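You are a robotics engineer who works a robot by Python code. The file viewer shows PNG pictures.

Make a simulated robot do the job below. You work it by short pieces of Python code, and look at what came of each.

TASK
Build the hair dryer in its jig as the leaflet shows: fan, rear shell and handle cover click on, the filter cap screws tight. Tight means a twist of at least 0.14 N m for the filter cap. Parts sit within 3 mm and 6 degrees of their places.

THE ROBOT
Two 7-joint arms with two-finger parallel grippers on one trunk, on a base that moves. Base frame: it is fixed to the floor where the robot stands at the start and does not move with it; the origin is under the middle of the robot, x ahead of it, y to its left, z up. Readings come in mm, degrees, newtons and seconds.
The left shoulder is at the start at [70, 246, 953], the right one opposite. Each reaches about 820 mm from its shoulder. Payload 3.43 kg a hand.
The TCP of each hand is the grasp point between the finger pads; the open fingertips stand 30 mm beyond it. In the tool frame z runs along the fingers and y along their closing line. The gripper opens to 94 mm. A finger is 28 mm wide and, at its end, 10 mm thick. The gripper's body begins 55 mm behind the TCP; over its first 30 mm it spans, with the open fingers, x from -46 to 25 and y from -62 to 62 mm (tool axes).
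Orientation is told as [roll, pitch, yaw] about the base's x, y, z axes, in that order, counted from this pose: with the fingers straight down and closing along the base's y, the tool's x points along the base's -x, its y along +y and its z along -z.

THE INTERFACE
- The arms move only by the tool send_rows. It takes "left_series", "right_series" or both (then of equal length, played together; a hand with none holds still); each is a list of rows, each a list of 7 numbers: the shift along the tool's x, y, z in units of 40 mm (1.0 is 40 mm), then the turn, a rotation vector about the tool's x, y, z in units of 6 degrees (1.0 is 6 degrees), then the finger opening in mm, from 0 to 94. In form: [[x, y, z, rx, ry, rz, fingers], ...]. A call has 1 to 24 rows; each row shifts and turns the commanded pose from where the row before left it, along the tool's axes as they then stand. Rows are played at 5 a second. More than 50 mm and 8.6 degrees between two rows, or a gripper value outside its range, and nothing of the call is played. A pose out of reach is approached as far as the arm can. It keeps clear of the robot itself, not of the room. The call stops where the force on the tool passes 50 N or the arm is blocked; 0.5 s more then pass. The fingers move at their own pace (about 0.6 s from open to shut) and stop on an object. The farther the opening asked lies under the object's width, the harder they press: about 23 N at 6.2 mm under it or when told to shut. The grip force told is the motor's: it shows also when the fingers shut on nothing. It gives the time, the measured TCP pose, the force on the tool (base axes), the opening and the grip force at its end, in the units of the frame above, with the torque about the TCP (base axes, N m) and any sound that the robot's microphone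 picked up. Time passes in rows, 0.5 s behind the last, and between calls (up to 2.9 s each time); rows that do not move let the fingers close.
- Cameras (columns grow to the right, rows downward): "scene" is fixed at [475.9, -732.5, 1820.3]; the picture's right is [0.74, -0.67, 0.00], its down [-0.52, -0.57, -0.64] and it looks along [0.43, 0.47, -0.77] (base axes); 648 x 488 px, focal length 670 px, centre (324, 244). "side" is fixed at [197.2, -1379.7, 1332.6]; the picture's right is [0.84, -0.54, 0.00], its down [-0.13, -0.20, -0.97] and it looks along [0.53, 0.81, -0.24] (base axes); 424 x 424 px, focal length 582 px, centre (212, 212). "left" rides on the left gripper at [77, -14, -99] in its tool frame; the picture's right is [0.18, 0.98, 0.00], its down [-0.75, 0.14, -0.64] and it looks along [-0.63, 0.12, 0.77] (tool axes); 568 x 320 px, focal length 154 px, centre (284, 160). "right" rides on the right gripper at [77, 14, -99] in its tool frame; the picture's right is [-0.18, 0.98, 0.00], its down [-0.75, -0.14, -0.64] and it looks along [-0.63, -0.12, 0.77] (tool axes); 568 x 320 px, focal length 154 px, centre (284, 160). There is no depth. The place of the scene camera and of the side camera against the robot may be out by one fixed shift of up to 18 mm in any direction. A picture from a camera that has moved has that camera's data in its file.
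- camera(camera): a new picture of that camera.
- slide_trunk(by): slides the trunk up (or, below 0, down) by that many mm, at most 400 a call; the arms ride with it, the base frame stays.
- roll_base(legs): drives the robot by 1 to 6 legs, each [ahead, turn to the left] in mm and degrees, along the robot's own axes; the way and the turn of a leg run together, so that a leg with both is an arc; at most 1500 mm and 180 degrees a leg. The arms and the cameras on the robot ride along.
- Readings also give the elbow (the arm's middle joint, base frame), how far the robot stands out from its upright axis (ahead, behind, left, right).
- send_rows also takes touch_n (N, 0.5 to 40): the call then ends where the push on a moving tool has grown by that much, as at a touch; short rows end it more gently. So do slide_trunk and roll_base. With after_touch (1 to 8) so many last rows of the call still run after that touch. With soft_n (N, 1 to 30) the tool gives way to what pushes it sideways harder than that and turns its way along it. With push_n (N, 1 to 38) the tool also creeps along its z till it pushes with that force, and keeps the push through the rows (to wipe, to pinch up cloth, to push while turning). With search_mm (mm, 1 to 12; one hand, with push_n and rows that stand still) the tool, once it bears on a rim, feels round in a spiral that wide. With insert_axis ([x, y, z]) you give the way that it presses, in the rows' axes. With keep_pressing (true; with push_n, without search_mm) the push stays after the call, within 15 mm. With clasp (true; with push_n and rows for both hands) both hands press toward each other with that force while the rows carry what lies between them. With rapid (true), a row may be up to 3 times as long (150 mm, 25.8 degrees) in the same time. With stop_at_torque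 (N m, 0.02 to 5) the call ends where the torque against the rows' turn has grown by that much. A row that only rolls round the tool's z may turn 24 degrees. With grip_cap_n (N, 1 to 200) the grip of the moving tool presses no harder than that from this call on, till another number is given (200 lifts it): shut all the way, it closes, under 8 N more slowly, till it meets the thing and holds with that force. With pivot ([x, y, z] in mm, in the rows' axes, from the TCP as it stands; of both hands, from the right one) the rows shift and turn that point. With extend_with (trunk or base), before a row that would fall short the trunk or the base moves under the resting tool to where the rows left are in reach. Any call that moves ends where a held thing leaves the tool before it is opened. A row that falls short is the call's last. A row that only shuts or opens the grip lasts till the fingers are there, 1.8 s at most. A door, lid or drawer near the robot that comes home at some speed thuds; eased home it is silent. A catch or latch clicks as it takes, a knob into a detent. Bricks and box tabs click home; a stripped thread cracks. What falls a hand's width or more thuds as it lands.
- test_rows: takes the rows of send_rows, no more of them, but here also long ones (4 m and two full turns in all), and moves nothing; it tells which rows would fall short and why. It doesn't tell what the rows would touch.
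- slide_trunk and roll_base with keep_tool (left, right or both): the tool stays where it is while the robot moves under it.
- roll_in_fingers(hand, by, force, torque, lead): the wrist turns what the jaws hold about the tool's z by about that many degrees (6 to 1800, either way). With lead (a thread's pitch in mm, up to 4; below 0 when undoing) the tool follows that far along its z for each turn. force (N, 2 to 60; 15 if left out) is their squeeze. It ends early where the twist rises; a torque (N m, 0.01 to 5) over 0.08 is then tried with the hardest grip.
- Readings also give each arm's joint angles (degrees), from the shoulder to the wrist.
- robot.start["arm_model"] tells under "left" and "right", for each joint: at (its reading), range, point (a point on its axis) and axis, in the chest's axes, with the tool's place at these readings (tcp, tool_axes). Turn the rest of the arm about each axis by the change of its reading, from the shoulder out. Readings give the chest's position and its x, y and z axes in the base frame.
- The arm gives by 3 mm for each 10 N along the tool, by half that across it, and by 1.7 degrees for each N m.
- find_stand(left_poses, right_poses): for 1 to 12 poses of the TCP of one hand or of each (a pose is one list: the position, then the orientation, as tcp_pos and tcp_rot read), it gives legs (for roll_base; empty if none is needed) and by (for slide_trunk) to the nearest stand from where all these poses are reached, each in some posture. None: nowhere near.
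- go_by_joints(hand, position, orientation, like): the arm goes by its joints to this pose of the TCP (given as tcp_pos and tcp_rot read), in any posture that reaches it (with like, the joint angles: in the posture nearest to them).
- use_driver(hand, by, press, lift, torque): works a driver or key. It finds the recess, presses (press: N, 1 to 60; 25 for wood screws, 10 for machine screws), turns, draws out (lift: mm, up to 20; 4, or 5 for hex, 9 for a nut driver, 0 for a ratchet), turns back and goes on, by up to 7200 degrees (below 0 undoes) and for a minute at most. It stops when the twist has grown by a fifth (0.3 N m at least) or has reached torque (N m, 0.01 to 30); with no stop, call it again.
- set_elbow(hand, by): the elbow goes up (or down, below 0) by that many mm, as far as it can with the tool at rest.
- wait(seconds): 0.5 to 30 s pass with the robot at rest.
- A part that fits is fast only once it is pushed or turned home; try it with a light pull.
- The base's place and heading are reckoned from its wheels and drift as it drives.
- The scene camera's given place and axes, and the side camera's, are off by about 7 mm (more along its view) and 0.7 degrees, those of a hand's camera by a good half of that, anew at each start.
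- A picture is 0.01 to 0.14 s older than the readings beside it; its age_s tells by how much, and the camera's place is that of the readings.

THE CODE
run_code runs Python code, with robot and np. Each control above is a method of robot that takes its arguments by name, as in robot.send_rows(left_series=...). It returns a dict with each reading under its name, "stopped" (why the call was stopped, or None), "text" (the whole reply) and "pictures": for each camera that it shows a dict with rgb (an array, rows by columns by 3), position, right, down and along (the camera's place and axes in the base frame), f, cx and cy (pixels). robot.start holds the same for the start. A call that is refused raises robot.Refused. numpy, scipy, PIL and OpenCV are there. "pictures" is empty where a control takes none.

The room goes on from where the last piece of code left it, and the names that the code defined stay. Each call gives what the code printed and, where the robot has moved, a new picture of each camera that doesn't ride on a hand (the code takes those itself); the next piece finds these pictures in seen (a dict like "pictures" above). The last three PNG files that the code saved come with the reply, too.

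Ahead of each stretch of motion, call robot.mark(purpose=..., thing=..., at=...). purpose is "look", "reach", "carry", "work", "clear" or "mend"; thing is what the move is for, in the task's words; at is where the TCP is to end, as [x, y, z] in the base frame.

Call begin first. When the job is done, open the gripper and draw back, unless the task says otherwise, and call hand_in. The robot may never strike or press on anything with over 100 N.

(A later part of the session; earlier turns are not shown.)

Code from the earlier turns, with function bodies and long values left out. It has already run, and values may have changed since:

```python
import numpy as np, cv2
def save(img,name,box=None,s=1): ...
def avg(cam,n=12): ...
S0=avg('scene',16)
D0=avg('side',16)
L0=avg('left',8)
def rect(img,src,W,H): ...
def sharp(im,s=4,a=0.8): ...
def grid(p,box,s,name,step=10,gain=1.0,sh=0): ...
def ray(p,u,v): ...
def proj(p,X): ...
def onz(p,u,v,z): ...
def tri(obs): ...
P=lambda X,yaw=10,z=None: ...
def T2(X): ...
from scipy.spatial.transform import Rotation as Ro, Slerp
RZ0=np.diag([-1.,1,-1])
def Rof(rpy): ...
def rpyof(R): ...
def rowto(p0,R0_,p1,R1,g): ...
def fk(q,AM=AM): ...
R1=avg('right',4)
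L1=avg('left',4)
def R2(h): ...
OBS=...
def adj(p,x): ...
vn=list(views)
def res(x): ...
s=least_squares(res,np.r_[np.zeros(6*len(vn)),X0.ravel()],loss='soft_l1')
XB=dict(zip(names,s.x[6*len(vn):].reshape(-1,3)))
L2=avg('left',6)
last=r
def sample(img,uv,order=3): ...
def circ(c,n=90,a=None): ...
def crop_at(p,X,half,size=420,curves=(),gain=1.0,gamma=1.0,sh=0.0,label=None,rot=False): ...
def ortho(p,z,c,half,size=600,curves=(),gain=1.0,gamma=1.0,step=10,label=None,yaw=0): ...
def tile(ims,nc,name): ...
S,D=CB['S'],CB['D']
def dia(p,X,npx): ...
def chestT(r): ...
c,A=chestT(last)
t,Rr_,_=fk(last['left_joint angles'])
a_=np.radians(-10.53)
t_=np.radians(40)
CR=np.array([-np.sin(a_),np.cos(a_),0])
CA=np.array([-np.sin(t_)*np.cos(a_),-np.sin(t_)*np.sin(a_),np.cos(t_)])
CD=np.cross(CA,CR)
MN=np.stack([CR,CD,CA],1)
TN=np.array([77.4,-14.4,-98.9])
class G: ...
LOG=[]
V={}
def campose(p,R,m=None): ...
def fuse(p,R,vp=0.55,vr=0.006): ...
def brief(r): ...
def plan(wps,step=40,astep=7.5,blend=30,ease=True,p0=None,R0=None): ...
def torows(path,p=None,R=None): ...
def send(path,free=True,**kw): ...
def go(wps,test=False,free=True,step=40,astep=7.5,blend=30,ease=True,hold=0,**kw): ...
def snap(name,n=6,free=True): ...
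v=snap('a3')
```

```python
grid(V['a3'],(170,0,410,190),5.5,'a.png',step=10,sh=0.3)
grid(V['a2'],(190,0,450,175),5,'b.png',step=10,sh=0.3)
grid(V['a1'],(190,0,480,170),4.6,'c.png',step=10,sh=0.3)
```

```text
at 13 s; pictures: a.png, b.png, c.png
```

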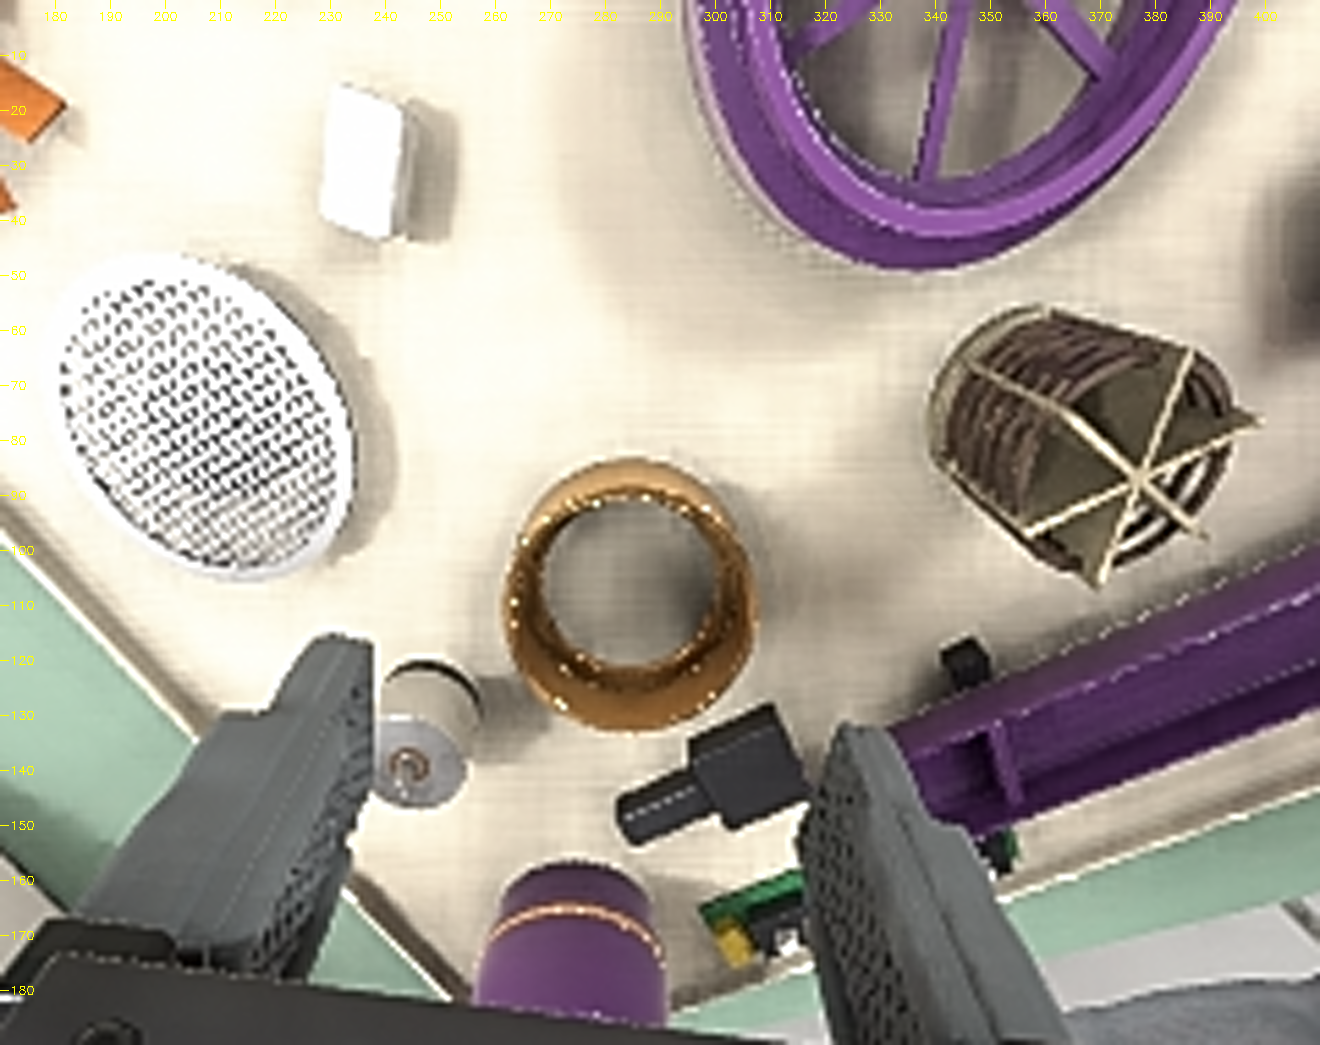

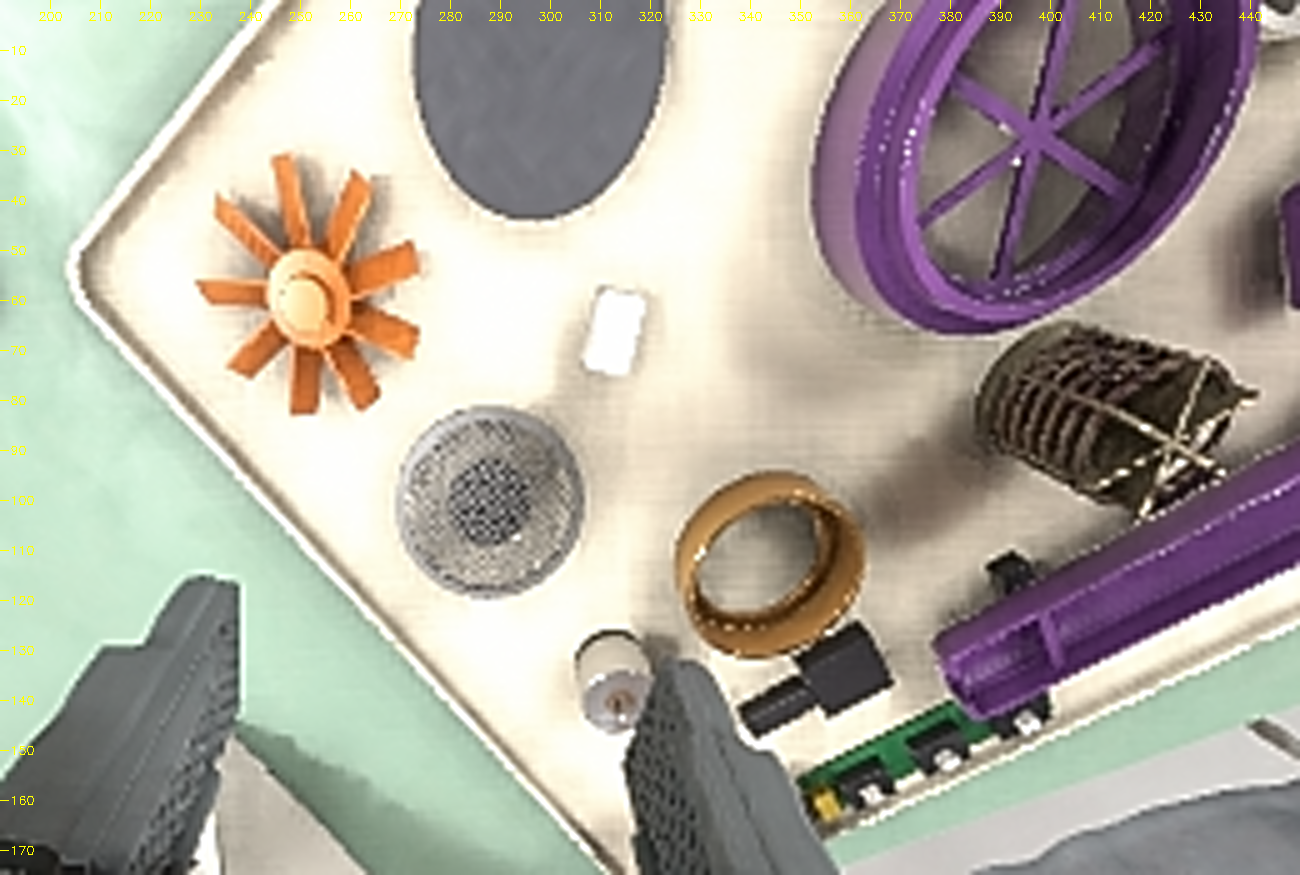

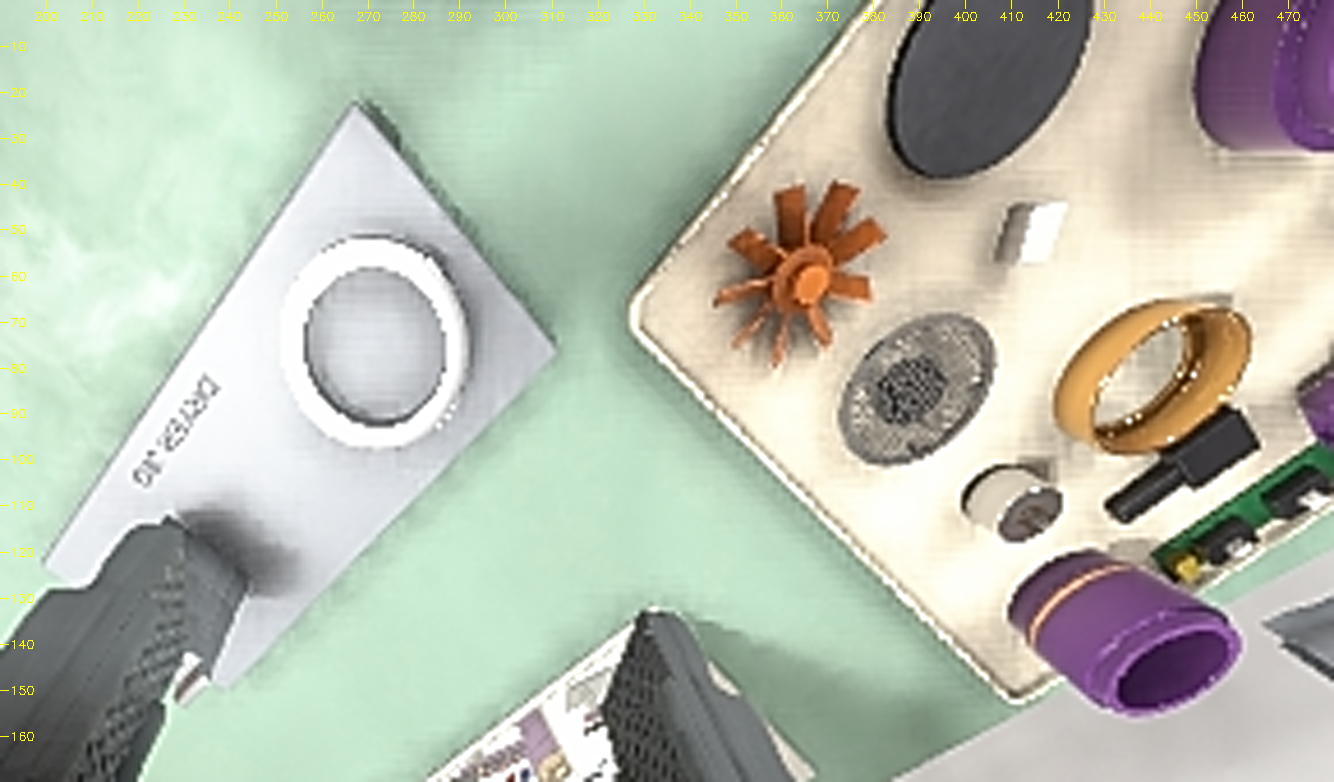

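```python
from scipy.sparse import lil_matrix
FIX={'S':S0,'D':D0,'L0':L0,'L1':L1,'R1':R1}
FIXC={v:s.x[6*i:6*i+6].copy() for i,v in enumerate(vn)}
VC={}
def cam_of(name,mount=None,c=None):
    if name in FIX: return adj(FIX[name],FIXC[name] if c is None else c)
    v=V[name]; c=VC.get(name,np.zeros(6)) if c is None else c
    p,R=v['tcp']; p=p+c[:3];R=Ro.from_rotvec(np.radians(c[3:])).as_matrix()@R
    q=campose(p,R,mount); q['rgb']=v['rgb'];q['tcp']=(p,R);q['g']=v['g']; return q
def toolcam(mount=None): return campose(np.zeros(3),np.eye(3),mount)
def fingerpts(g,sgn):
    h=g/2; pts=[]
    for z,hx,t in ((31,12,9),(8,15,11),(7,15,17),(-45,16,20)):
        for x in(-hx,hx):
            for y in (h-0.5,h+t): pts.append([x,sgn*y,z])
    return np.array(pts)
def handmask(g,grow=2):
    m=np.zeros((320,568),np.uint8);c=toolcam()
    for sgn in(-1,1):
        cv2.fillConvexPoly(m,cv2.convexHull(np.round(proj(c,fingerpts(g,sgn))).astype(np.int32)),1)
    cv2.fillPoly(m,[np.array([[80,320],[135,195],[152,163],[190,165],[385,190],[440,320]],np.int32)],1)
    return cv2.dilate(m,np.ones((2*grow+1,2*grow+1),np.uint8))
def edges(cam,Pw,Tw,rng=2.0,thr=12,mask=None,pol=0):
    """Pw points on a curve, Tw outward directions; returns index, edge pixel, normal"""
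    uv=proj(cam,Pw); zc=(Pw-cam['position'])@cam['along']
    tan=proj(cam,Pw+0.3*Tw[1])-uv; nn=np.stack([-tan[:,1],tan[:,0]],1); nn/=np.linalg.norm(nn,axis=1)[:,None]+1e-9
    out=proj(cam,Pw+0.3*Tw[0])-uv; nn*=np.sign((nn*out).sum(1)+1e-12)[:,None]
    H,W=cam['rgb'].shape[:2]
    ok=(zc>20)&(uv[:,0]>3)&(uv[:,0]<W-3)&(uv[:,1]>3)&(uv[:,1]<H-3)
    if mask is not None: ok&=mask[np.clip(uv[:,1].astype(int),0,H-1),np.clip(uv[:,0].astype(int),0,W-1)]==0
    idx=np.where(ok)[0]
    if len(idx)==0: return idx,np.zeros((0,2)),np.zeros((0,2))
    t=np.arange(-rng-0.6,rng+0.61,0.1); tt=np.stack([-nn[idx,1],nn[idx,0]],1); prof=0
    img=np.asarray(cam['rgb'],np.float32)
    for o in(-0.7,0,0.7):
        m=(uv[idx,None]+t[None,:,None]*nn[idx,None]+o*tt[:,None]-0.5).astype(np.float32)
        prof=prof+cv2.remap(img,m[...,0],m[...,1],cv2.INTER_CUBIC)/3
    d=prof[:,10:]-prof[:,:-10]; tc=t[5:-5]; gm=np.linalg.norm(d,axis=2)/np.sqrt(3)
    if pol: gm=gm*(np.sign(d.sum(2))==pol)
    k=gm.argmax(1); good=(k>0)&(k<len(tc)-1)&(gm.max(1)>thr)
    w=np.clip(gm-0.75*gm.max(1)[:,None],0,None)*(np.abs(tc[None]-tc[k][:,None])<0.8); tb=(w*tc).sum(1)/(w.sum(1)+1e-9)
    idx=idx[good]; return idx,uv[idx]+tb[good,None]*nn[idx],nn[idx]
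def cedges(cam,c,arc='all',rng=2.0,pol=0,mask=None,thr=12,dens=0.7):
    d=cam['position']-np.array(c[:3]); rpx=c[3]*cam['f']/max(30,abs(d@cam['along']))
    a=np.linspace(0,2*np.pi,int(np.clip(2*np.pi*rpx*dens,16,140)),endpoint=False)
    nrm=np.stack([np.cos(a),np.sin(a),0*a],1);Pw=circ(c,a=a); vv=cam['position']-Pw; f=(nrm*vv).sum(1)/np.linalg.norm(vv,axis=1)
    keep={'all':f>-9,'near':f>0.04,'far':f<-0.04}[arc]
    a,nrm,Pw=a[keep],nrm[keep],Pw[keep]
    if len(a)==0: return a,np.zeros((0,2)),np.zeros((0,2))
    i,e,n=edges(cam,Pw,(nrm,np.cross([0,0,1],nrm)),rng,thr,mask,pol); return a[i],e,n
PAR={}  # name -> value
def val(k,P_): return P_[k] if isinstance(k,str) else k
def solve(pobs,cfe,fit_cams=True,fit_mount=True,rng=2.0,iters=2,prior={},verbose=True,sp=0.45,sr=0.06,sige=0.5):
    """pobs: {point:{view:uv}}, cfe: list of (x,y,z,r keys, arc, pol, views)"""
    for it in range(iters):
        vs=sorted({v for o in pobs.values() for v in o}|{v for f in cfe for v in f[6]})
        cams={v:cam_of(v) for v in vs}; masks={v:(handmask(V[v]['g']) if v in V else (handmask(94) if v[0]=='L' else None)) for v in vs}
        E=[]
        for f in cfe:
            c=[val(k,PAR) for k in f[:4]]
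            for v in f[6]:
                a,e,n=cedges(cams[v],c,f[4],rng if it==0 else min(rng,1.2),f[5],masks[v])
                if len(a)>=3: E.append((f,v,a,e,n))
        keys=sorted({k for f in cfe for k in f[:4] if isinstance(k,str)}|{n+'.'+x for n in pobs for x in 'xyz'})
        ki={k:i for i,k in enumerate(keys)}; nk=len(keys)
        x0=np.r_[[PAR[k] for k in keys],G.mount if fit_mount else [],np.concatenate([FIXC[v] if v in FIX else VC.get(v,np.zeros(6)) for v in vs]) if fit_cams else []]
        om=nk;oc=nk+(6 if fit_mount else 0); vi={v:oc+6*i for i,v in enumerate(vs)}
        def parts(x):
            P_=dict(zip(keys,x[:nk])); m=x[om:om+6] if fit_mount else G.mount
            C={v:cam_of(v,m,x[vi[v]:vi[v]+6] if fit_cams else None) for v in vs} if (fit_cams or fit_mount) else cams
            R_=[];deps=[]
            def cd(v): return (list(range(om,om+6)) if fit_mount and v in V else [])+(list(range(vi[v],vi[v]+6)) if fit_cams else [])
            for n,o in pobs.items():
                X=np.array([P_[n+'.'+a] for a in 'xyz'])
                for v,uv in o.items(): R_.append((proj(C[v],X)-uv)/0.35);deps.append([ki[n+'.'+a] for a in 'xyz']+cd(v))
            for f,v,a,e,n in E:
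                R_.append(((proj(C[v],circ([val(k,P_) for k in f[:4]],a=a))-e)*n).sum(1)/sige);deps.append([ki[k] for k in f[:4] if isinstance(k,str)]+cd(v))
            nd=sum(len(r) for r in R_)
            for k in keys:
                mu,sg=prior.get(k,(x0[ki[k]],8.0)); R_.append(np.array([(P_[k]-mu)/sg]));deps.append([ki[k]])
            if fit_mount: R_.append(m/np.array([3,3,3,.4,.4,.4]));deps.append(list(range(om,om+6)))
            if fit_cams:
                for v in vs:
                    sg=(15,0.8) if v in FIX else (V[v].get('sp',sp),sr)
                    R_.append(x[vi[v]:vi[v]+6]/np.repeat(sg,3));deps.append(list(range(vi[v],vi[v]+6)))
            return R_,deps,nd
        R_,deps,nd=parts(x0); J=lil_matrix((sum(len(r) for r in R_),len(x0)),dtype=int);o=0
        for r_,d_ in zip(R_,deps):
            if d_: J[o:o+len(r_),sorted(set(d_))]=1
            o+=len(r_)
        from scipy.optimize._numdiff import approx_derivative,group_columns
        J=J.tocsr();grp=group_columns(J);x=x0.copy();fun=lambda x:np.concatenate(parts(x)[0])
        for k in range(6):
            r_=fun(x);Jx=approx_derivative(fun,x,method='2-point',abs_step=1e-4,f0=r_,sparsity=(J,grp)).toarray()
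            w=np.ones(len(r_)); w[:nd]=1/(1+(r_[:nd]/(3.0 if (k<2 and it==0) else 1.0))**2)
            Hs=Jx.T@(Jx*w[:,None]); x=x-np.linalg.solve(Hs,Jx.T@(w*r_))
        sd=np.sqrt(np.diag(np.linalg.inv(Hs)))
        PAR.update(zip(keys,x[:nk]))
        if fit_mount: G.mount=x[om:om+6].copy()
        if fit_cams:
            for v in vs: (FIXC if v in FIX else VC)[v]=x[vi[v]:vi[v]+6].copy()
    R_,_,_=parts(x); G.E=E;G.sd=dict(zip(keys,sd[:nk]))
    if verbose:
        if fit_mount: print('mount',G.mount,'sd',sd[om:om+6])
        print('median |res| px',np.median(np.abs(np.concatenate(R_)[:nd]))*sige,'n',nd)
    G.res=R_
    return x
def show(prefix):
    print(prefix,{k[len(prefix)+1:]:round(float(v),2) for k,v in PAR.items() if k.startswith(prefix+'.')})
POBS={'p_'+k:dict(v) for k,v in OBS.items() if k in('fan','rear','stem3','stem2','grille','mount','blue','jig_fl','jig_fr','jig_br','jig_bl','motor','mesh','barrel','sleeve','washer','cap')}
POBS['p_heater']={'a3':(377.3,86.9),'a2':(425.4,88.8),'S':(235.2,173.3)}
POBS['p_fan'].update(a2=(250.4,60.2),a1=(366.1,61.7)); POBS['p_rear'].update(a2=(397.4,26.6))
POBS['p_stem3'].update(a3=(313.3,171.1),a2=(364.4,159),a1=(459.6,119.1)); POBS['p_stem2'].update(a2=(379.4,152),a1=(476.1,108.7))
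POBS['p_motor'].update(a3=(245.5,138.5),a2=(313.2,140.4),a1=(414.1,111.5))
POBS['p_jig_fl'].update(a1=(267.4,22.6));POBS['p_jig_bl'].update(a1=(310.9,76.1),a2=(185,59.6));POBS['p_jig_fr'].update(a1=(199.6,122.8),a0=(287.3,93.6));POBS['p_jig_br'].update(a2=(102,136),a0=(314.5,110.4))
for n,o in POBS.items():
    X=tri([(cam_of(v),*uv) for v,uv in o.items()])[0]
    for a,x in zip('xyz',X): PAR[n+'.'+a]=x
import time;t0=time.time()
solve(POBS,[],iters=2);print(time.time()-t0)
def pt(n): return np.array([PAR[n+'.'+a] for a in 'xyz'])
for n in POBS: print(n,pt(n),{v:tuple((proj(cam_of(v),pt(n))-uv).round(1).tolist()) for v,uv in POBS[n].items()})
print(VC)
im=V['a3']['rgb'].copy();im[handmask(80)>0]*=[1,0.6,0.6];grid({'rgb':im},(130,90,440,240),4,'a.png')
```

```text
mount [ 2.23 -0.26 -2.66 -0.07  0.22  0.17] sd [1.64 1.57 1.72 0.14 0.23 0.17]
median |res| px 0.12298180442152379 n 156
0.7686865329742432
p_fan [ 871.42 -126.89  839.94] {'S': (0.1, 0.1), 'D': (0.2, -0.6), 'L1': (-0.1, -0.0), 'R1': (0.9, 0.3), 'a2': (0.1, -0.0), 'a1': (-0.1, -0.4)}
p_cap [813.82  44.79 834.24] {'S': (-0.0, 0.0), 'D': (-0.6, 0.0), 'L1': (-0.1, 0.6), 'R1': (0.1, 0.0)}
p_rear [899.18  56.99 851.86] {'S': (0.1, -0.0), 'L1': (0.1, 0.2), 'a2': (-0.0, -0.1)}
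p_mesh [946.75 -96.37 828.97] {'S': (-0.0, -0.0), 'D': (0.0, -0.0), 'L1': (0.0, 0.1), 'R1': (-0.2, -0.2)}
p_motor [1023.54  -71.19  850.61] {'S': (0.0, -0.3), 'D': (-0.1, 0.2), 'L1': (0.1, -0.2), 'R1': (-0.1, 0.1), 'a3': (-0.1, 0.0), 'a2': (1.1, -0.5), 'a1': (-0.1, 0.5)}
p_stem3 [1115.49   20.61  838.37] {'S': (0.1, 0.2), 'L1': (0.0, -0.1), 'R1': (0.3, -0.3), 'a3': (-0.2, 0.0), 'a2': (0.1, -0.1), 'a1': (0.1, 0.2)}
p_stem2 [1104.83   49.6   839.33] {'S': (-0.0, 0.0), 'L1': (-0.0, 0.1), 'R1': (0.1, -0.0), 'a2': (-0.0, -0.2), 'a1': (0.0, 0.2)}
p_grille [854.41 221.29 833.83] {'S': (-0.1, 0.0), 'D': (0.1, -0.0), 'L1': (-0.0, 0.1)}
p_mount [870.55 139.04 841.67] {'S': (-0.1, -0.1), 'L1': (-0.1, -0.1), 'R1': (-0.8, 0.2), 'L0': (0.4, 0.1)}
p_blue [1001.32  301.76  834.67] {'S': (0.0, 0.1), 'L1': (0.1, -0.1), 'R1': (0.0, 0.1)}
p_washer [787.17 130.41 825.61] {'S': (0.1, -0.0), 'D': (-0.0, 0.1), 'R1': (0.0, -0.2), 'L0': (-0.2, 0.1)}
p_barrel [1111.9   -46.63  894.44] {'S': (-0.1, -0.0), 'D': (0.1, -0.0), 'R1': (-0.1, -0.0)}
p_sleeve [775.28 215.79 889.86] {'S': (0.1, -0.1), 'D': (-0.8, -0.0), 'L0': (-0.0, -0.1)}
p_jig_fl [ 723.54 -244.05  824.2 ] {'S': (0.2, -0.0), 'D': (0.2, -0.0), 'L1': (-0.1, -0.8), 'a1': (0.1, -0.2)}
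p_jig_fr [ 772.15 -497.88  823.97] {'S': (0.1, -0.1), 'D': (-0.1, 0.0), 'L0': (0.0, 0.0), 'L1': (0.0, -0.0), 'a1': (0.0, -0.3), 'a0': (-0.3, 0.3)}
p_jig_br [ 888.29 -476.08  824.36] {'S': (-0.1, 0.1), 'D': (0.0, 0.0), 'L1': (-0.0, -0.0), 'a2': (-0.0, 0.3), 'a0': (0.2, -0.3)}
p_jig_bl [ 839.15 -221.98  824.47] {'S': (-0.5, 0.2), 'L0': (-0.0, -0.8), 'L1': (0.5, -0.0), 'a1': (0.4, 0.1), 'a2': (-0.1, 0.2)}
p_heater [970.81  77.88 887.53] {'a3': (0.1, 0.0), 'a2': (-0.2, 0.0), 'S': (-0.2, -1.8)}
{'a0': array([-0.01, -0.01,  0.  , -0.  ,  0.  ,  0.  ]), 'a1': array([ 0.05,  0.18,  0.09,  0.03, -0.02, -0.04]), 'a2': array([-0.04, -0.03, -0.13, -0.02,  0.01,  0.04]), 'a3': array([ 0.01, -0.11,  0.1 , -0.  , -0.  , -0.01])}
at 13 s; pictures: a.png
```

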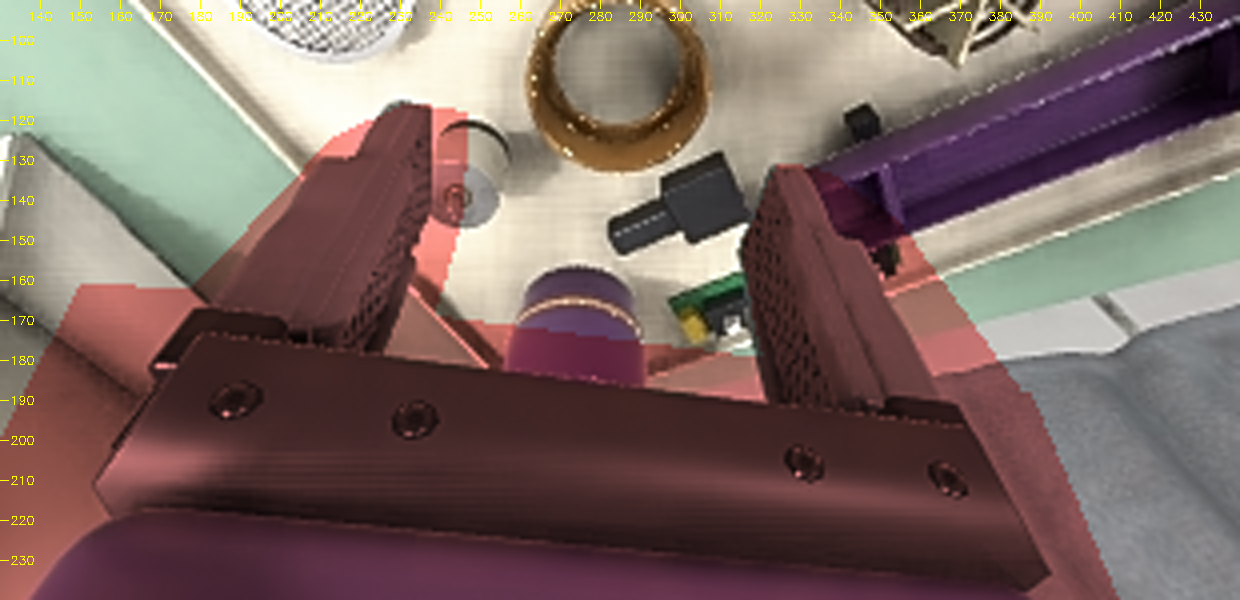

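```python
ims=[]
for n in('a3','a2','a1'):
    ims.append(grid(V[n],(205,105,255,165),8,'t.png',step=5,gain=1.4)); ims.append(grid(V[n],(300,120,350,180),8,'t.png',step=5,gain=1.4))
tile([ims[0],ims[2],ims[4],ims[1],ims[3],ims[5]],3,'a.png')
c=toolcam(np.zeros(6))
for g in(80.3,94.1):
  for x in(14,10,-10,-14): print(g,x,proj(c,[[x,-g/2,30],[x,g/2,30]]).ravel())
import os; os.remove('t.png')
```

```text
80.3 14 [242.04 115.98 328.7  130.79]
80.3 10 [241.99 120.15 327.17 134.44]
80.3 -10 [241.77 138.89 320.25 150.96]
80.3 -14 [241.73 142.27 319.   153.95]
94.1 14 [234.03 114.61 335.63 131.98]
94.1 10 [234.12 118.83 333.99 135.59]
94.1 -10 [234.56 137.79 326.57 151.93]
94.1 -14 [234.64 141.2  325.22 154.89]
at 13 s; pictures: a.png
```

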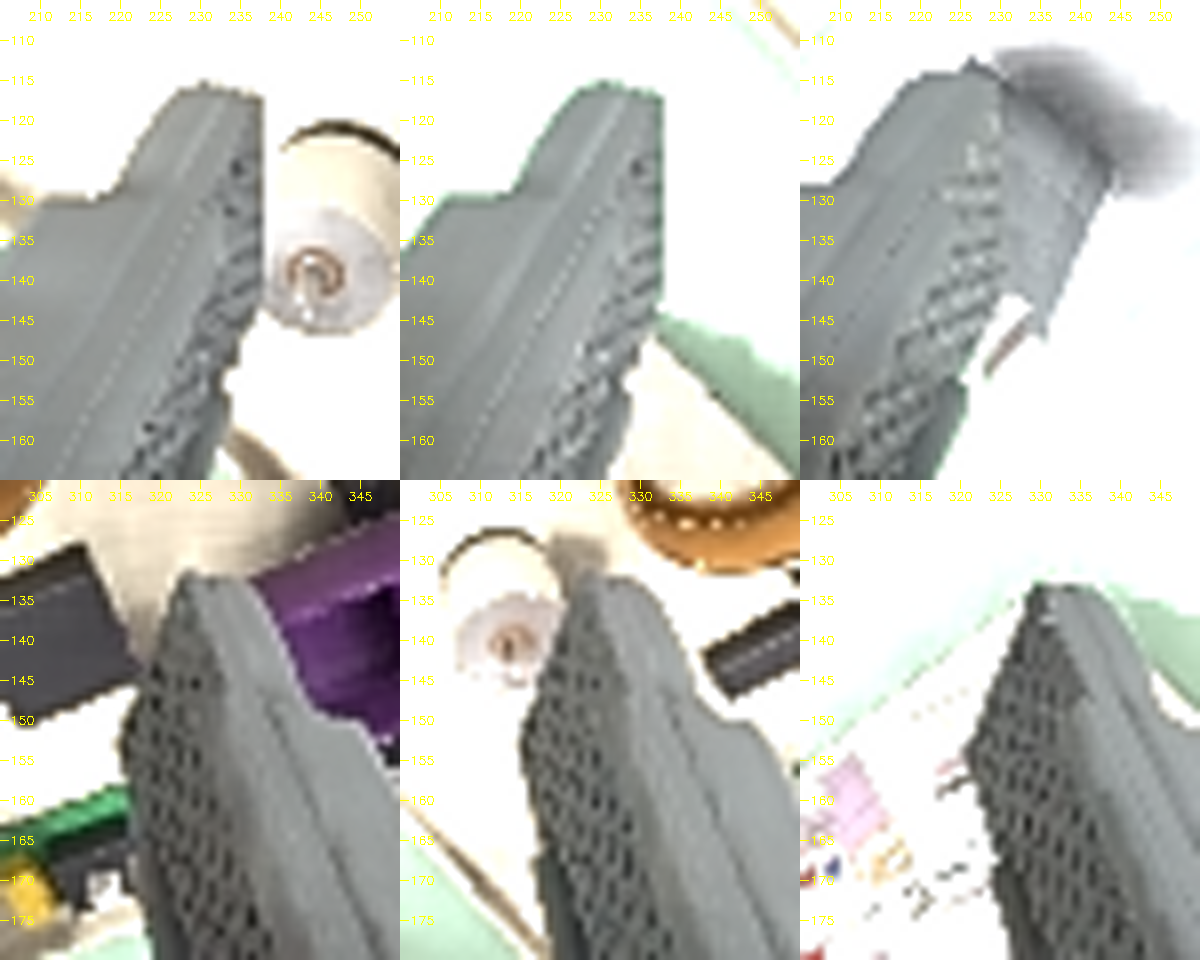

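```python
# tool-fixed marks as a pseudo view at the identity pose
V['tool']=dict(rgb=V['a3']['rgb'],tcp=(np.zeros(3),np.eye(3)),g=80.3,sp=0.01)
TOBS={'t1':([14,-40.15,30],(237.9,116.8)),'t2':([-14,-40.15,30],(237.7,142.8)),'t3':([14,40.15,30],(323.2,131.2)),'t4':([-14,40.15,30],(314.8,153)),
      't5':([14,47.05,30],(329.8,132.5)),'t6':([-14,47.05,30],(321,154)),'t7':([14,-47.05,30],(229.9,115.3)),'t8':([-14,-47.05,30],(230.3,141.5))}
PRI={}
for n,(X,uv) in TOBS.items():
    POBS[n]={'tool':uv}
    for a,x,sg in zip('xyz',X,(0.8,0.2,0.5)): PAR[n+'.'+a]=x;PRI[n+'.'+a]=(x,sg)
POBS['p_motor'].pop('a2');POBS['p_heater'].pop('S')
solve(POBS,[],iters=2,prior=PRI)
def setc(n,**k):
    for a,x in k.items(): PAR[n+'.'+a]=float(x)
def cf(n,z,r,arc,pol,views): return (n+'.x',n+'.y',z if not isinstance(z,str) or '.' in z else n+'.'+z,r if not isinstance(r,str) or '.' in r else n+'.'+r,arc,pol,views)
def cur(f,n=50): return circ([val(k,PAR) for k in f[:4]],n)
dz=pt('p_jig_fl')[2]-XB['jig_fl'][2];print(dz)
X=tri([(cam_of('S'),276.5,204.8),(cam_of('a3'),284.6,111)])[0];print(X)
PAR['tray.z']=821.5+dz
setc('noz',x=X[0],y=X[1],z1=843.9+dz,r=29)
X=tri([(cam_of('S'),285,360.1),(cam_of('a1'),271.6,74.5)])[0];print(X)
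setc('ring',x=X[0],y=X[1],z1=842.3+dz,z0=827.3+dz,r=38.5,ri=29.6)
X=tri([(cam_of('S'),226.7,263.6),(cam_of('L1'),313.6,51.1)])[0]
setc('foam',x=X[0],y=X[1],z1=X[2],r=29.5)
X=pt('p_motor');setc('mot',x=X[0],y=X[1],z1=X[2],r=14)
X=pt('p_barrel');setc('bar',x=X[0],y=X[1],z1=X[2],r0=26,ri=22.5)
X=pt('p_rear');setc('rear',x=X[0],y=X[1],r=41)
X=pt('p_mesh');setc('mesh',x=X[0],y=X[1],z1=X[2],r=29.5)
CFE=[cf('noz','z1','r','far',1,['S','a1','a2','a3','L1']),cf('noz','tray.z','r','near',1,['S','D','a1','a2','a3','L1']),
 cf('ring','z1','ri','far',1,['S','D','a1','a2','a0']),cf('ring','z0','r','near',1,['S','D']),cf('ring','z1','r','far',0,['S','a1','a2']),
 cf('foam','z1','r','far',1,['S','D','a1','a2','L1','R1']),cf('foam','tray.z','r','near',1,['S','D','a1','a2','L1','R1']),
 cf('mot','tray.z','r','near',1,['S','D','a0','a1','a2','a3']),cf('bar','tray.z','r0','near',1,['S','D','a0','a1','a3']),cf('bar','z1','ri','all',1,['S','a0','a1']),
 cf('rear','tray.z','r','near',1,['S','D','a1','a2']),cf('mesh','z1','r','all',1,['S','a0','a1','a2','L1'])]
t0=time.time();solve(POBS,CFE,iters=3,prior=PRI);print(time.time()-t0)
for n in('noz','ring','foam','mot','bar','rear','mesh','tray'): show(n)
print(VC)
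ims=[]
for n,vs_ in(('noz',['S','a1','a2','a3']),('ring',['S','D','a1','a2']),('bar',['S','D','a0','a1'])):
    for v in vs_: ims.append(crop_at(cam_of(v),[PAR[n+'.x'],PAR[n+'.y'],(PAR[n+'.z1']+820)/2],48 if n!='bar' else 55,330,[cur(f) for f in CFE if f[0]==n+'.x'],label=v))
tile(ims,4,'a.png')
```

```text
mount [ 1.25  3.91 -2.31 -0.09  0.36 -0.  ] sd [0.65 0.47 0.55 0.13 0.22 0.14]
median |res| px 0.11650254320630082 n 168
-4.356731105772724
[1000.32   -7.23  841.18]
[ 793.11 -282.14  836.89]
mount [ 0.85  3.89 -2.53 -0.08  0.54 -0.04] sd [0.45 0.31 0.48 0.08 0.1  0.1 ]
median |res| px 0.11543572043754088 n 1940
2.1898691654205322
noz {'x': 1000.87, 'y': -7.15, 'z1': 842.69, 'r': 29.99}
ring {'x': 793.61, 'y': -283.2, 'z1': 839.76, 'z0': 826.06, 'r': 39.74, 'ri': 30.79}
foam {'x': 848.54, 'y': -46.32, 'z1': 826.29, 'r': 31.92}
mot {'x': 1025.66, 'y': -67.63, 'z1': 849.49, 'r': 13.88}
bar {'x': 1112.72, 'y': -44.22, 'z1': 897.13, 'r0': 26.58, 'ri': 22.65}
rear {'x': 901.31, 'y': 59.94, 'r': 41.1}
mesh {'x': 949.06, 'y': -93.18, 'z1': 829.56, 'r': 32.44}
tray {'z': 819.66}
{'a0': array([ 0.  ,  0.18,  0.17,  0.04, -0.02,  0.01]), 'a1': array([ 0.05,  0.1 ,  0.15,  0.01, -0.  , -0.07]), 'a2': array([-0.15, -0.18, -0.22, -0.05,  0.02,  0.07]), 'a3': array([ 0.1 , -0.07, -0.09, -0.  , -0.  , -0.  ]), 'tool': array([-0.  ,  0.  , -0.  , -0.01, -0.  ,  0.01])}
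at 13 s; pictures: a.png
```

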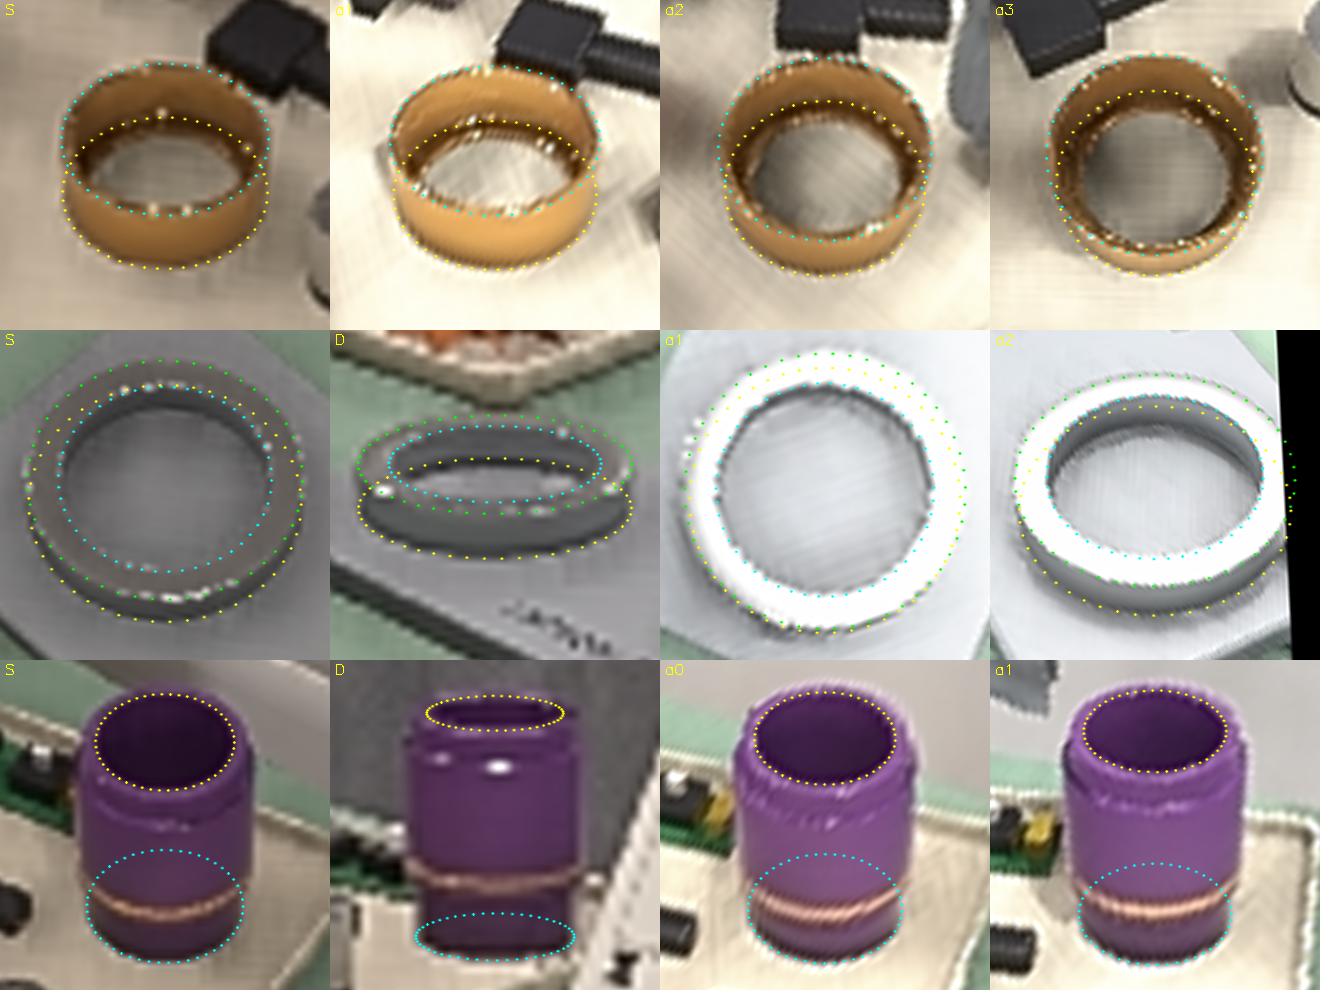

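```python
def grip(g,n=1,**kw):
    return send([(G.p.copy(),G.R.copy(),g)]*n,**kw)
c=np.array([PAR['noz.x'],PAR['noz.y']])
go([([*c,895],[0,0,-20],74),([*c,865.4],None,74)],step=25,blend=15)
v=snap('a4')
CFE+=[cf('noz','z1','r','far',1,['a4']),cf('noz','tray.z','r','near',1,['a4']),cf('mot','tray.z','r','near',1,['a4'])]
solve(POBS,CFE,iters=2,prior=PRI);show('noz');show('tray');print(VC['a4'])
grid(v,(130,30,440,220),4,'a.png')
```

```text
t 14.8 stop None | tcp [1001.9, -8.8, 865.4] [0.1, 0.1, -20.0] | est [1001.1   -7.5  865.4] [  0.02   0.02 -20.  ] | F [0.4, 0.2, -0.1] T [-0.02, 0.0, -0.02] | w 74.0 gf 0.0 | q [145.9, 33.4, -52.1, 88.0, 27.2, -55.1, -12.1] elb [737.1, -34.6, 1261.5] chest 1082.5
  >> left joints allow a turn about the tool's z of: [180.0, -200.0]
a4 cam-based tcp [1000.7   -9.1  865.2] [  0.07   0.23 -20.02] est [1001.    -7.7  865.4]
mount [ 0.78  3.64 -2.53 -0.12  0.56 -0.14] sd [0.45 0.3  0.48 0.07 0.1  0.1 ]
median |res| px 0.10848677244387042 n 2043
noz {'x': 1000.31, 'y': -6.75, 'z1': 842.93, 'r': 30.03}
tray {'z': 820.1}
[ 0.74 -0.43 -0.05 -0.   -0.01  0.  ]
at 15 s; pictures: scene, side, a.png
```

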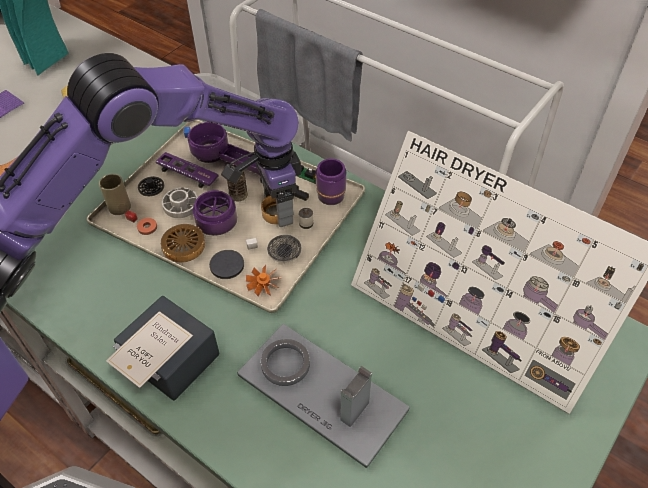

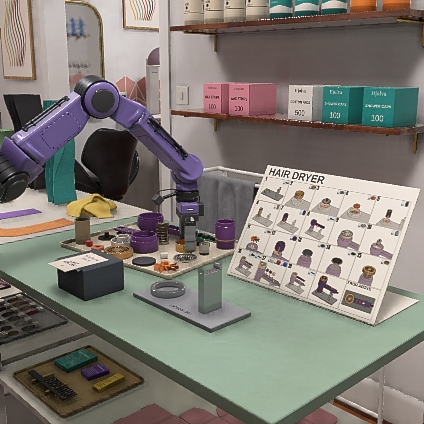

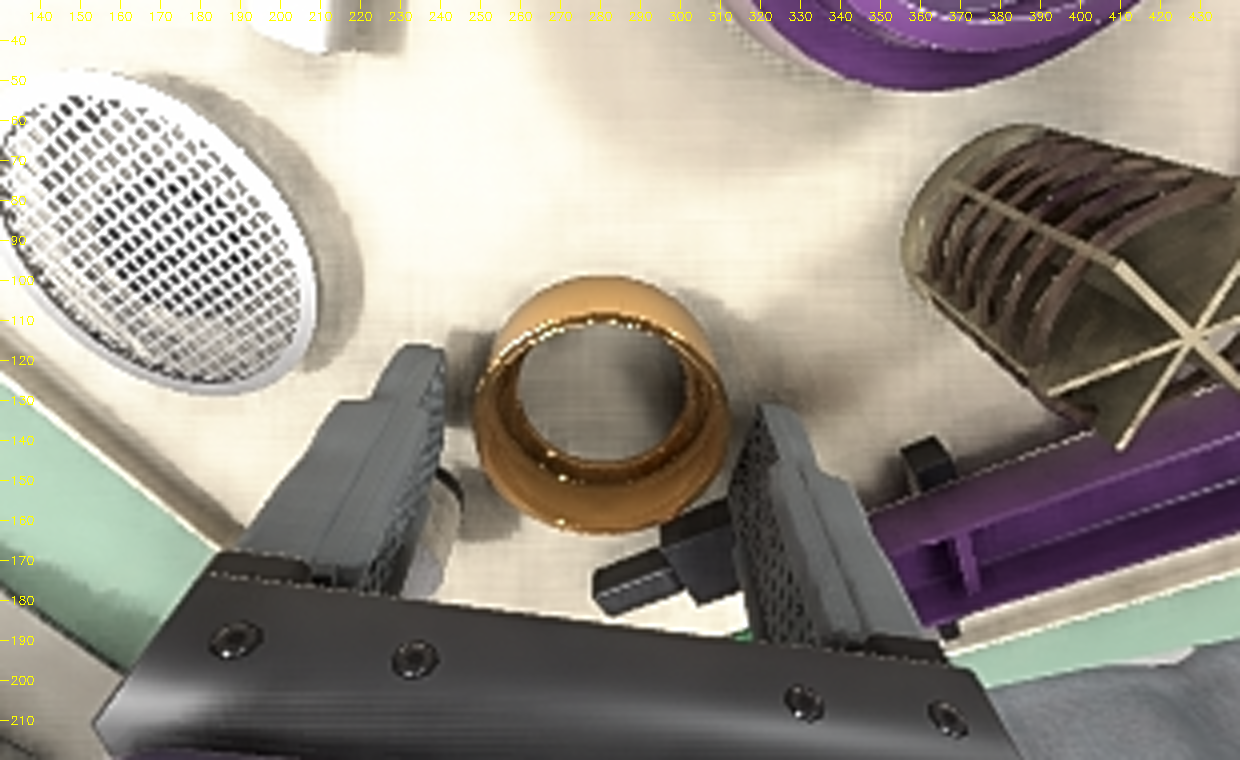

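```python
v2=snap('a4b',free=False)
def shift(a,b,box):
    x0,y0,x1,y1=box;A=np.float32(a['rgb'][y0:y1,x0:x1].mean(2));B=np.float32(b['rgb'][y0:y1,x0:x1].mean(2))
    w=np.eye(2,3,dtype=np.float32);cv2.findTransformECC(A,B,w,cv2.MOTION_TRANSLATION);return w[:,2]
print(shift(V['a4'],v2,(245,95,310,160)))
robot.mark(purpose='reach',thing='nozzle ring',at=[*c,865.4])
r=grip(0)
v=snap('a5',free=False);print(shift(V['a4'],v,(260,95,300,125)))
grid(v,(200,70,380,200),6,'a.png')
```

```text
a4b cam-based tcp [1000.7   -9.1  865.2] [  0.07   0.23 -20.02] est [1001.    -7.7  865.4]
[-0.    0.02]
t 15.8 stop None | tcp [1001.1, -7.7, 866.0] [0.0, -0.2, -20.0] | est [1001.    -7.7  865.5] [  0.02   0.   -20.  ] | F [0.3, 0.2, 1.0] T [0.01, 0.05, 0.02] | w 58.6 gf 23.4 | q [146.3, 33.5, -52.3, 88.3, 27.1, -54.4, -12.6] elb [737.0, -30.3, 1264.6] chest 1082.5
  >> left joints allow a turn about the tool's z of: [180.0, -200.0]
a5 cam-based tcp [1001.5   -7.6  865.8] [ -0.01  -0.24 -20.04] est [1001.    -7.7  865.5]
[-0.89  0.29]
at 16 s; pictures: scene, side, a.png
```

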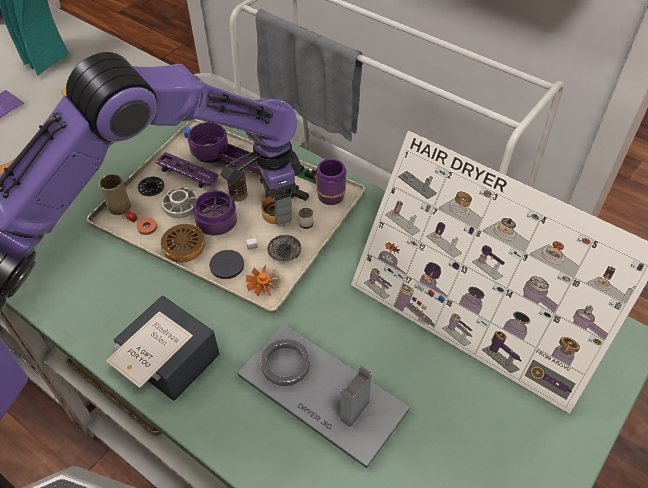

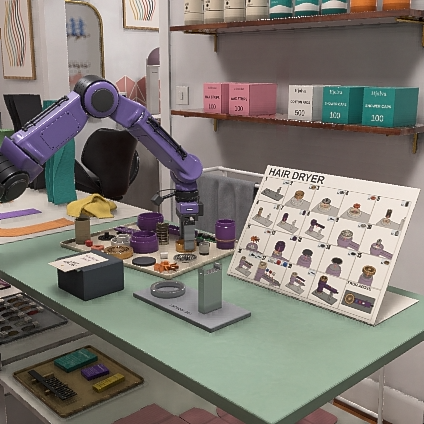

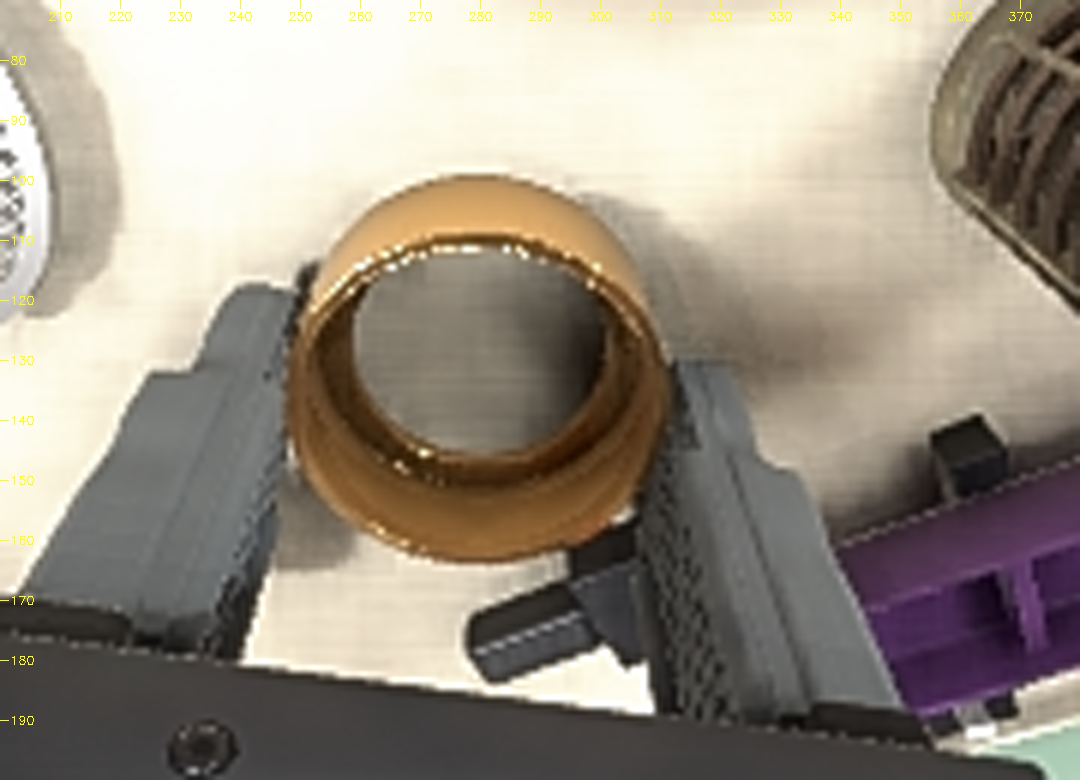

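```python
def inhand(name):
    V['h'+name]=dict(rgb=V[name]['rgb'],tcp=(np.zeros(3),RZ0.copy()),g=V[name]['g'],sp=0.01); return 'h'+name
def fitc(cfe,prior={},rng=2.0,iters=3,pobs={}):
    solve(pobs,cfe,fit_cams=False,fit_mount=False,rng=rng,iters=iters,prior=prior,verbose=False)
    r=np.concatenate(G.res[:len(G.E)+sum(len(o) for o in pobs.values())]);print({k:(round(float(PAR[k]),2),round(float(s_),2)) for k,s_ in G.sd.items()},'n',len(r),'med',round(float(np.median(abs(r))*0.5),2))
J=np.array([PAR['ring.x'],PAR['ring.y']])
robot.mark(purpose='carry',thing='nozzle ring',at=[*J,871])
go([([*G.p[:2],930],None),([*J,935],[0,0,-20]),([*J,897],None)],blend=40,hold=1,test=True)
v=snap('b1');h=inhand('b1')
setc('hn',x=0,y=0,z1=-22.7)
PAR['hn.z0']=-45.6
fh=[cf('hn','z1',30.0,'far',0,[h]),cf('hn','z0',30.0,'near',0,[h])]
fitc(fh)
setc('t',x=J[0],y=J[1])
ft=[cf('t',PAR['ring.z1'],PAR['ring.ri'],'all',0,['b1']),cf('t',PAR['ring.z1'],PAR['ring.r'],'far',0,['b1']),cf('t',PAR['ring.z0'],PAR['ring.r'],'near',0,['b1'])]
fitc(ft)
tile([crop_at(cam_of(h),[0,0,-45],55,600,[cur(f) for f in fh]),crop_at(cam_of('b1'),G.p-[0,0,45],55,600,[cur(f) for f in ft])],2,'a.png')
```

```text
t 19.2 stop None | tcp [793.3, -284.5, 895.7] [0.0, -0.1, -20.0] | est [ 793.5 -283.6  896.5] [  0.    -0.02 -20.  ] | F [-0.2, 0.4, 0.5] T [0.03, -0.01, -0.02] | w 58.6 gf 22.7 | q [146.8, -9.6, -23.2, 111.7, 43.1, -50.8, 16.3] elb [567.4, -174.9, 1309.0] chest 1082.9
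  >> left joints allow a turn about the tool's z of: [270.0, -50.0]
b1 cam-based tcp [ 793.4 -283.9  894.5] [ -0.    -0.1  -19.95] est [ 793.5 -283.7  895.9]
{'hn.x': (-0.36, 0.67), 'hn.y': (0.38, 0.18), 'hn.z0': (-50.18, 2.41), 'hn.z1': (-25.94, 0.79)} n 82 med 0.31
{'t.x': (795.0, 0.07), 't.y': (-281.87, 0.09)} n 136 med 0.28
at 19 s; pictures: scene, side, a.png
```

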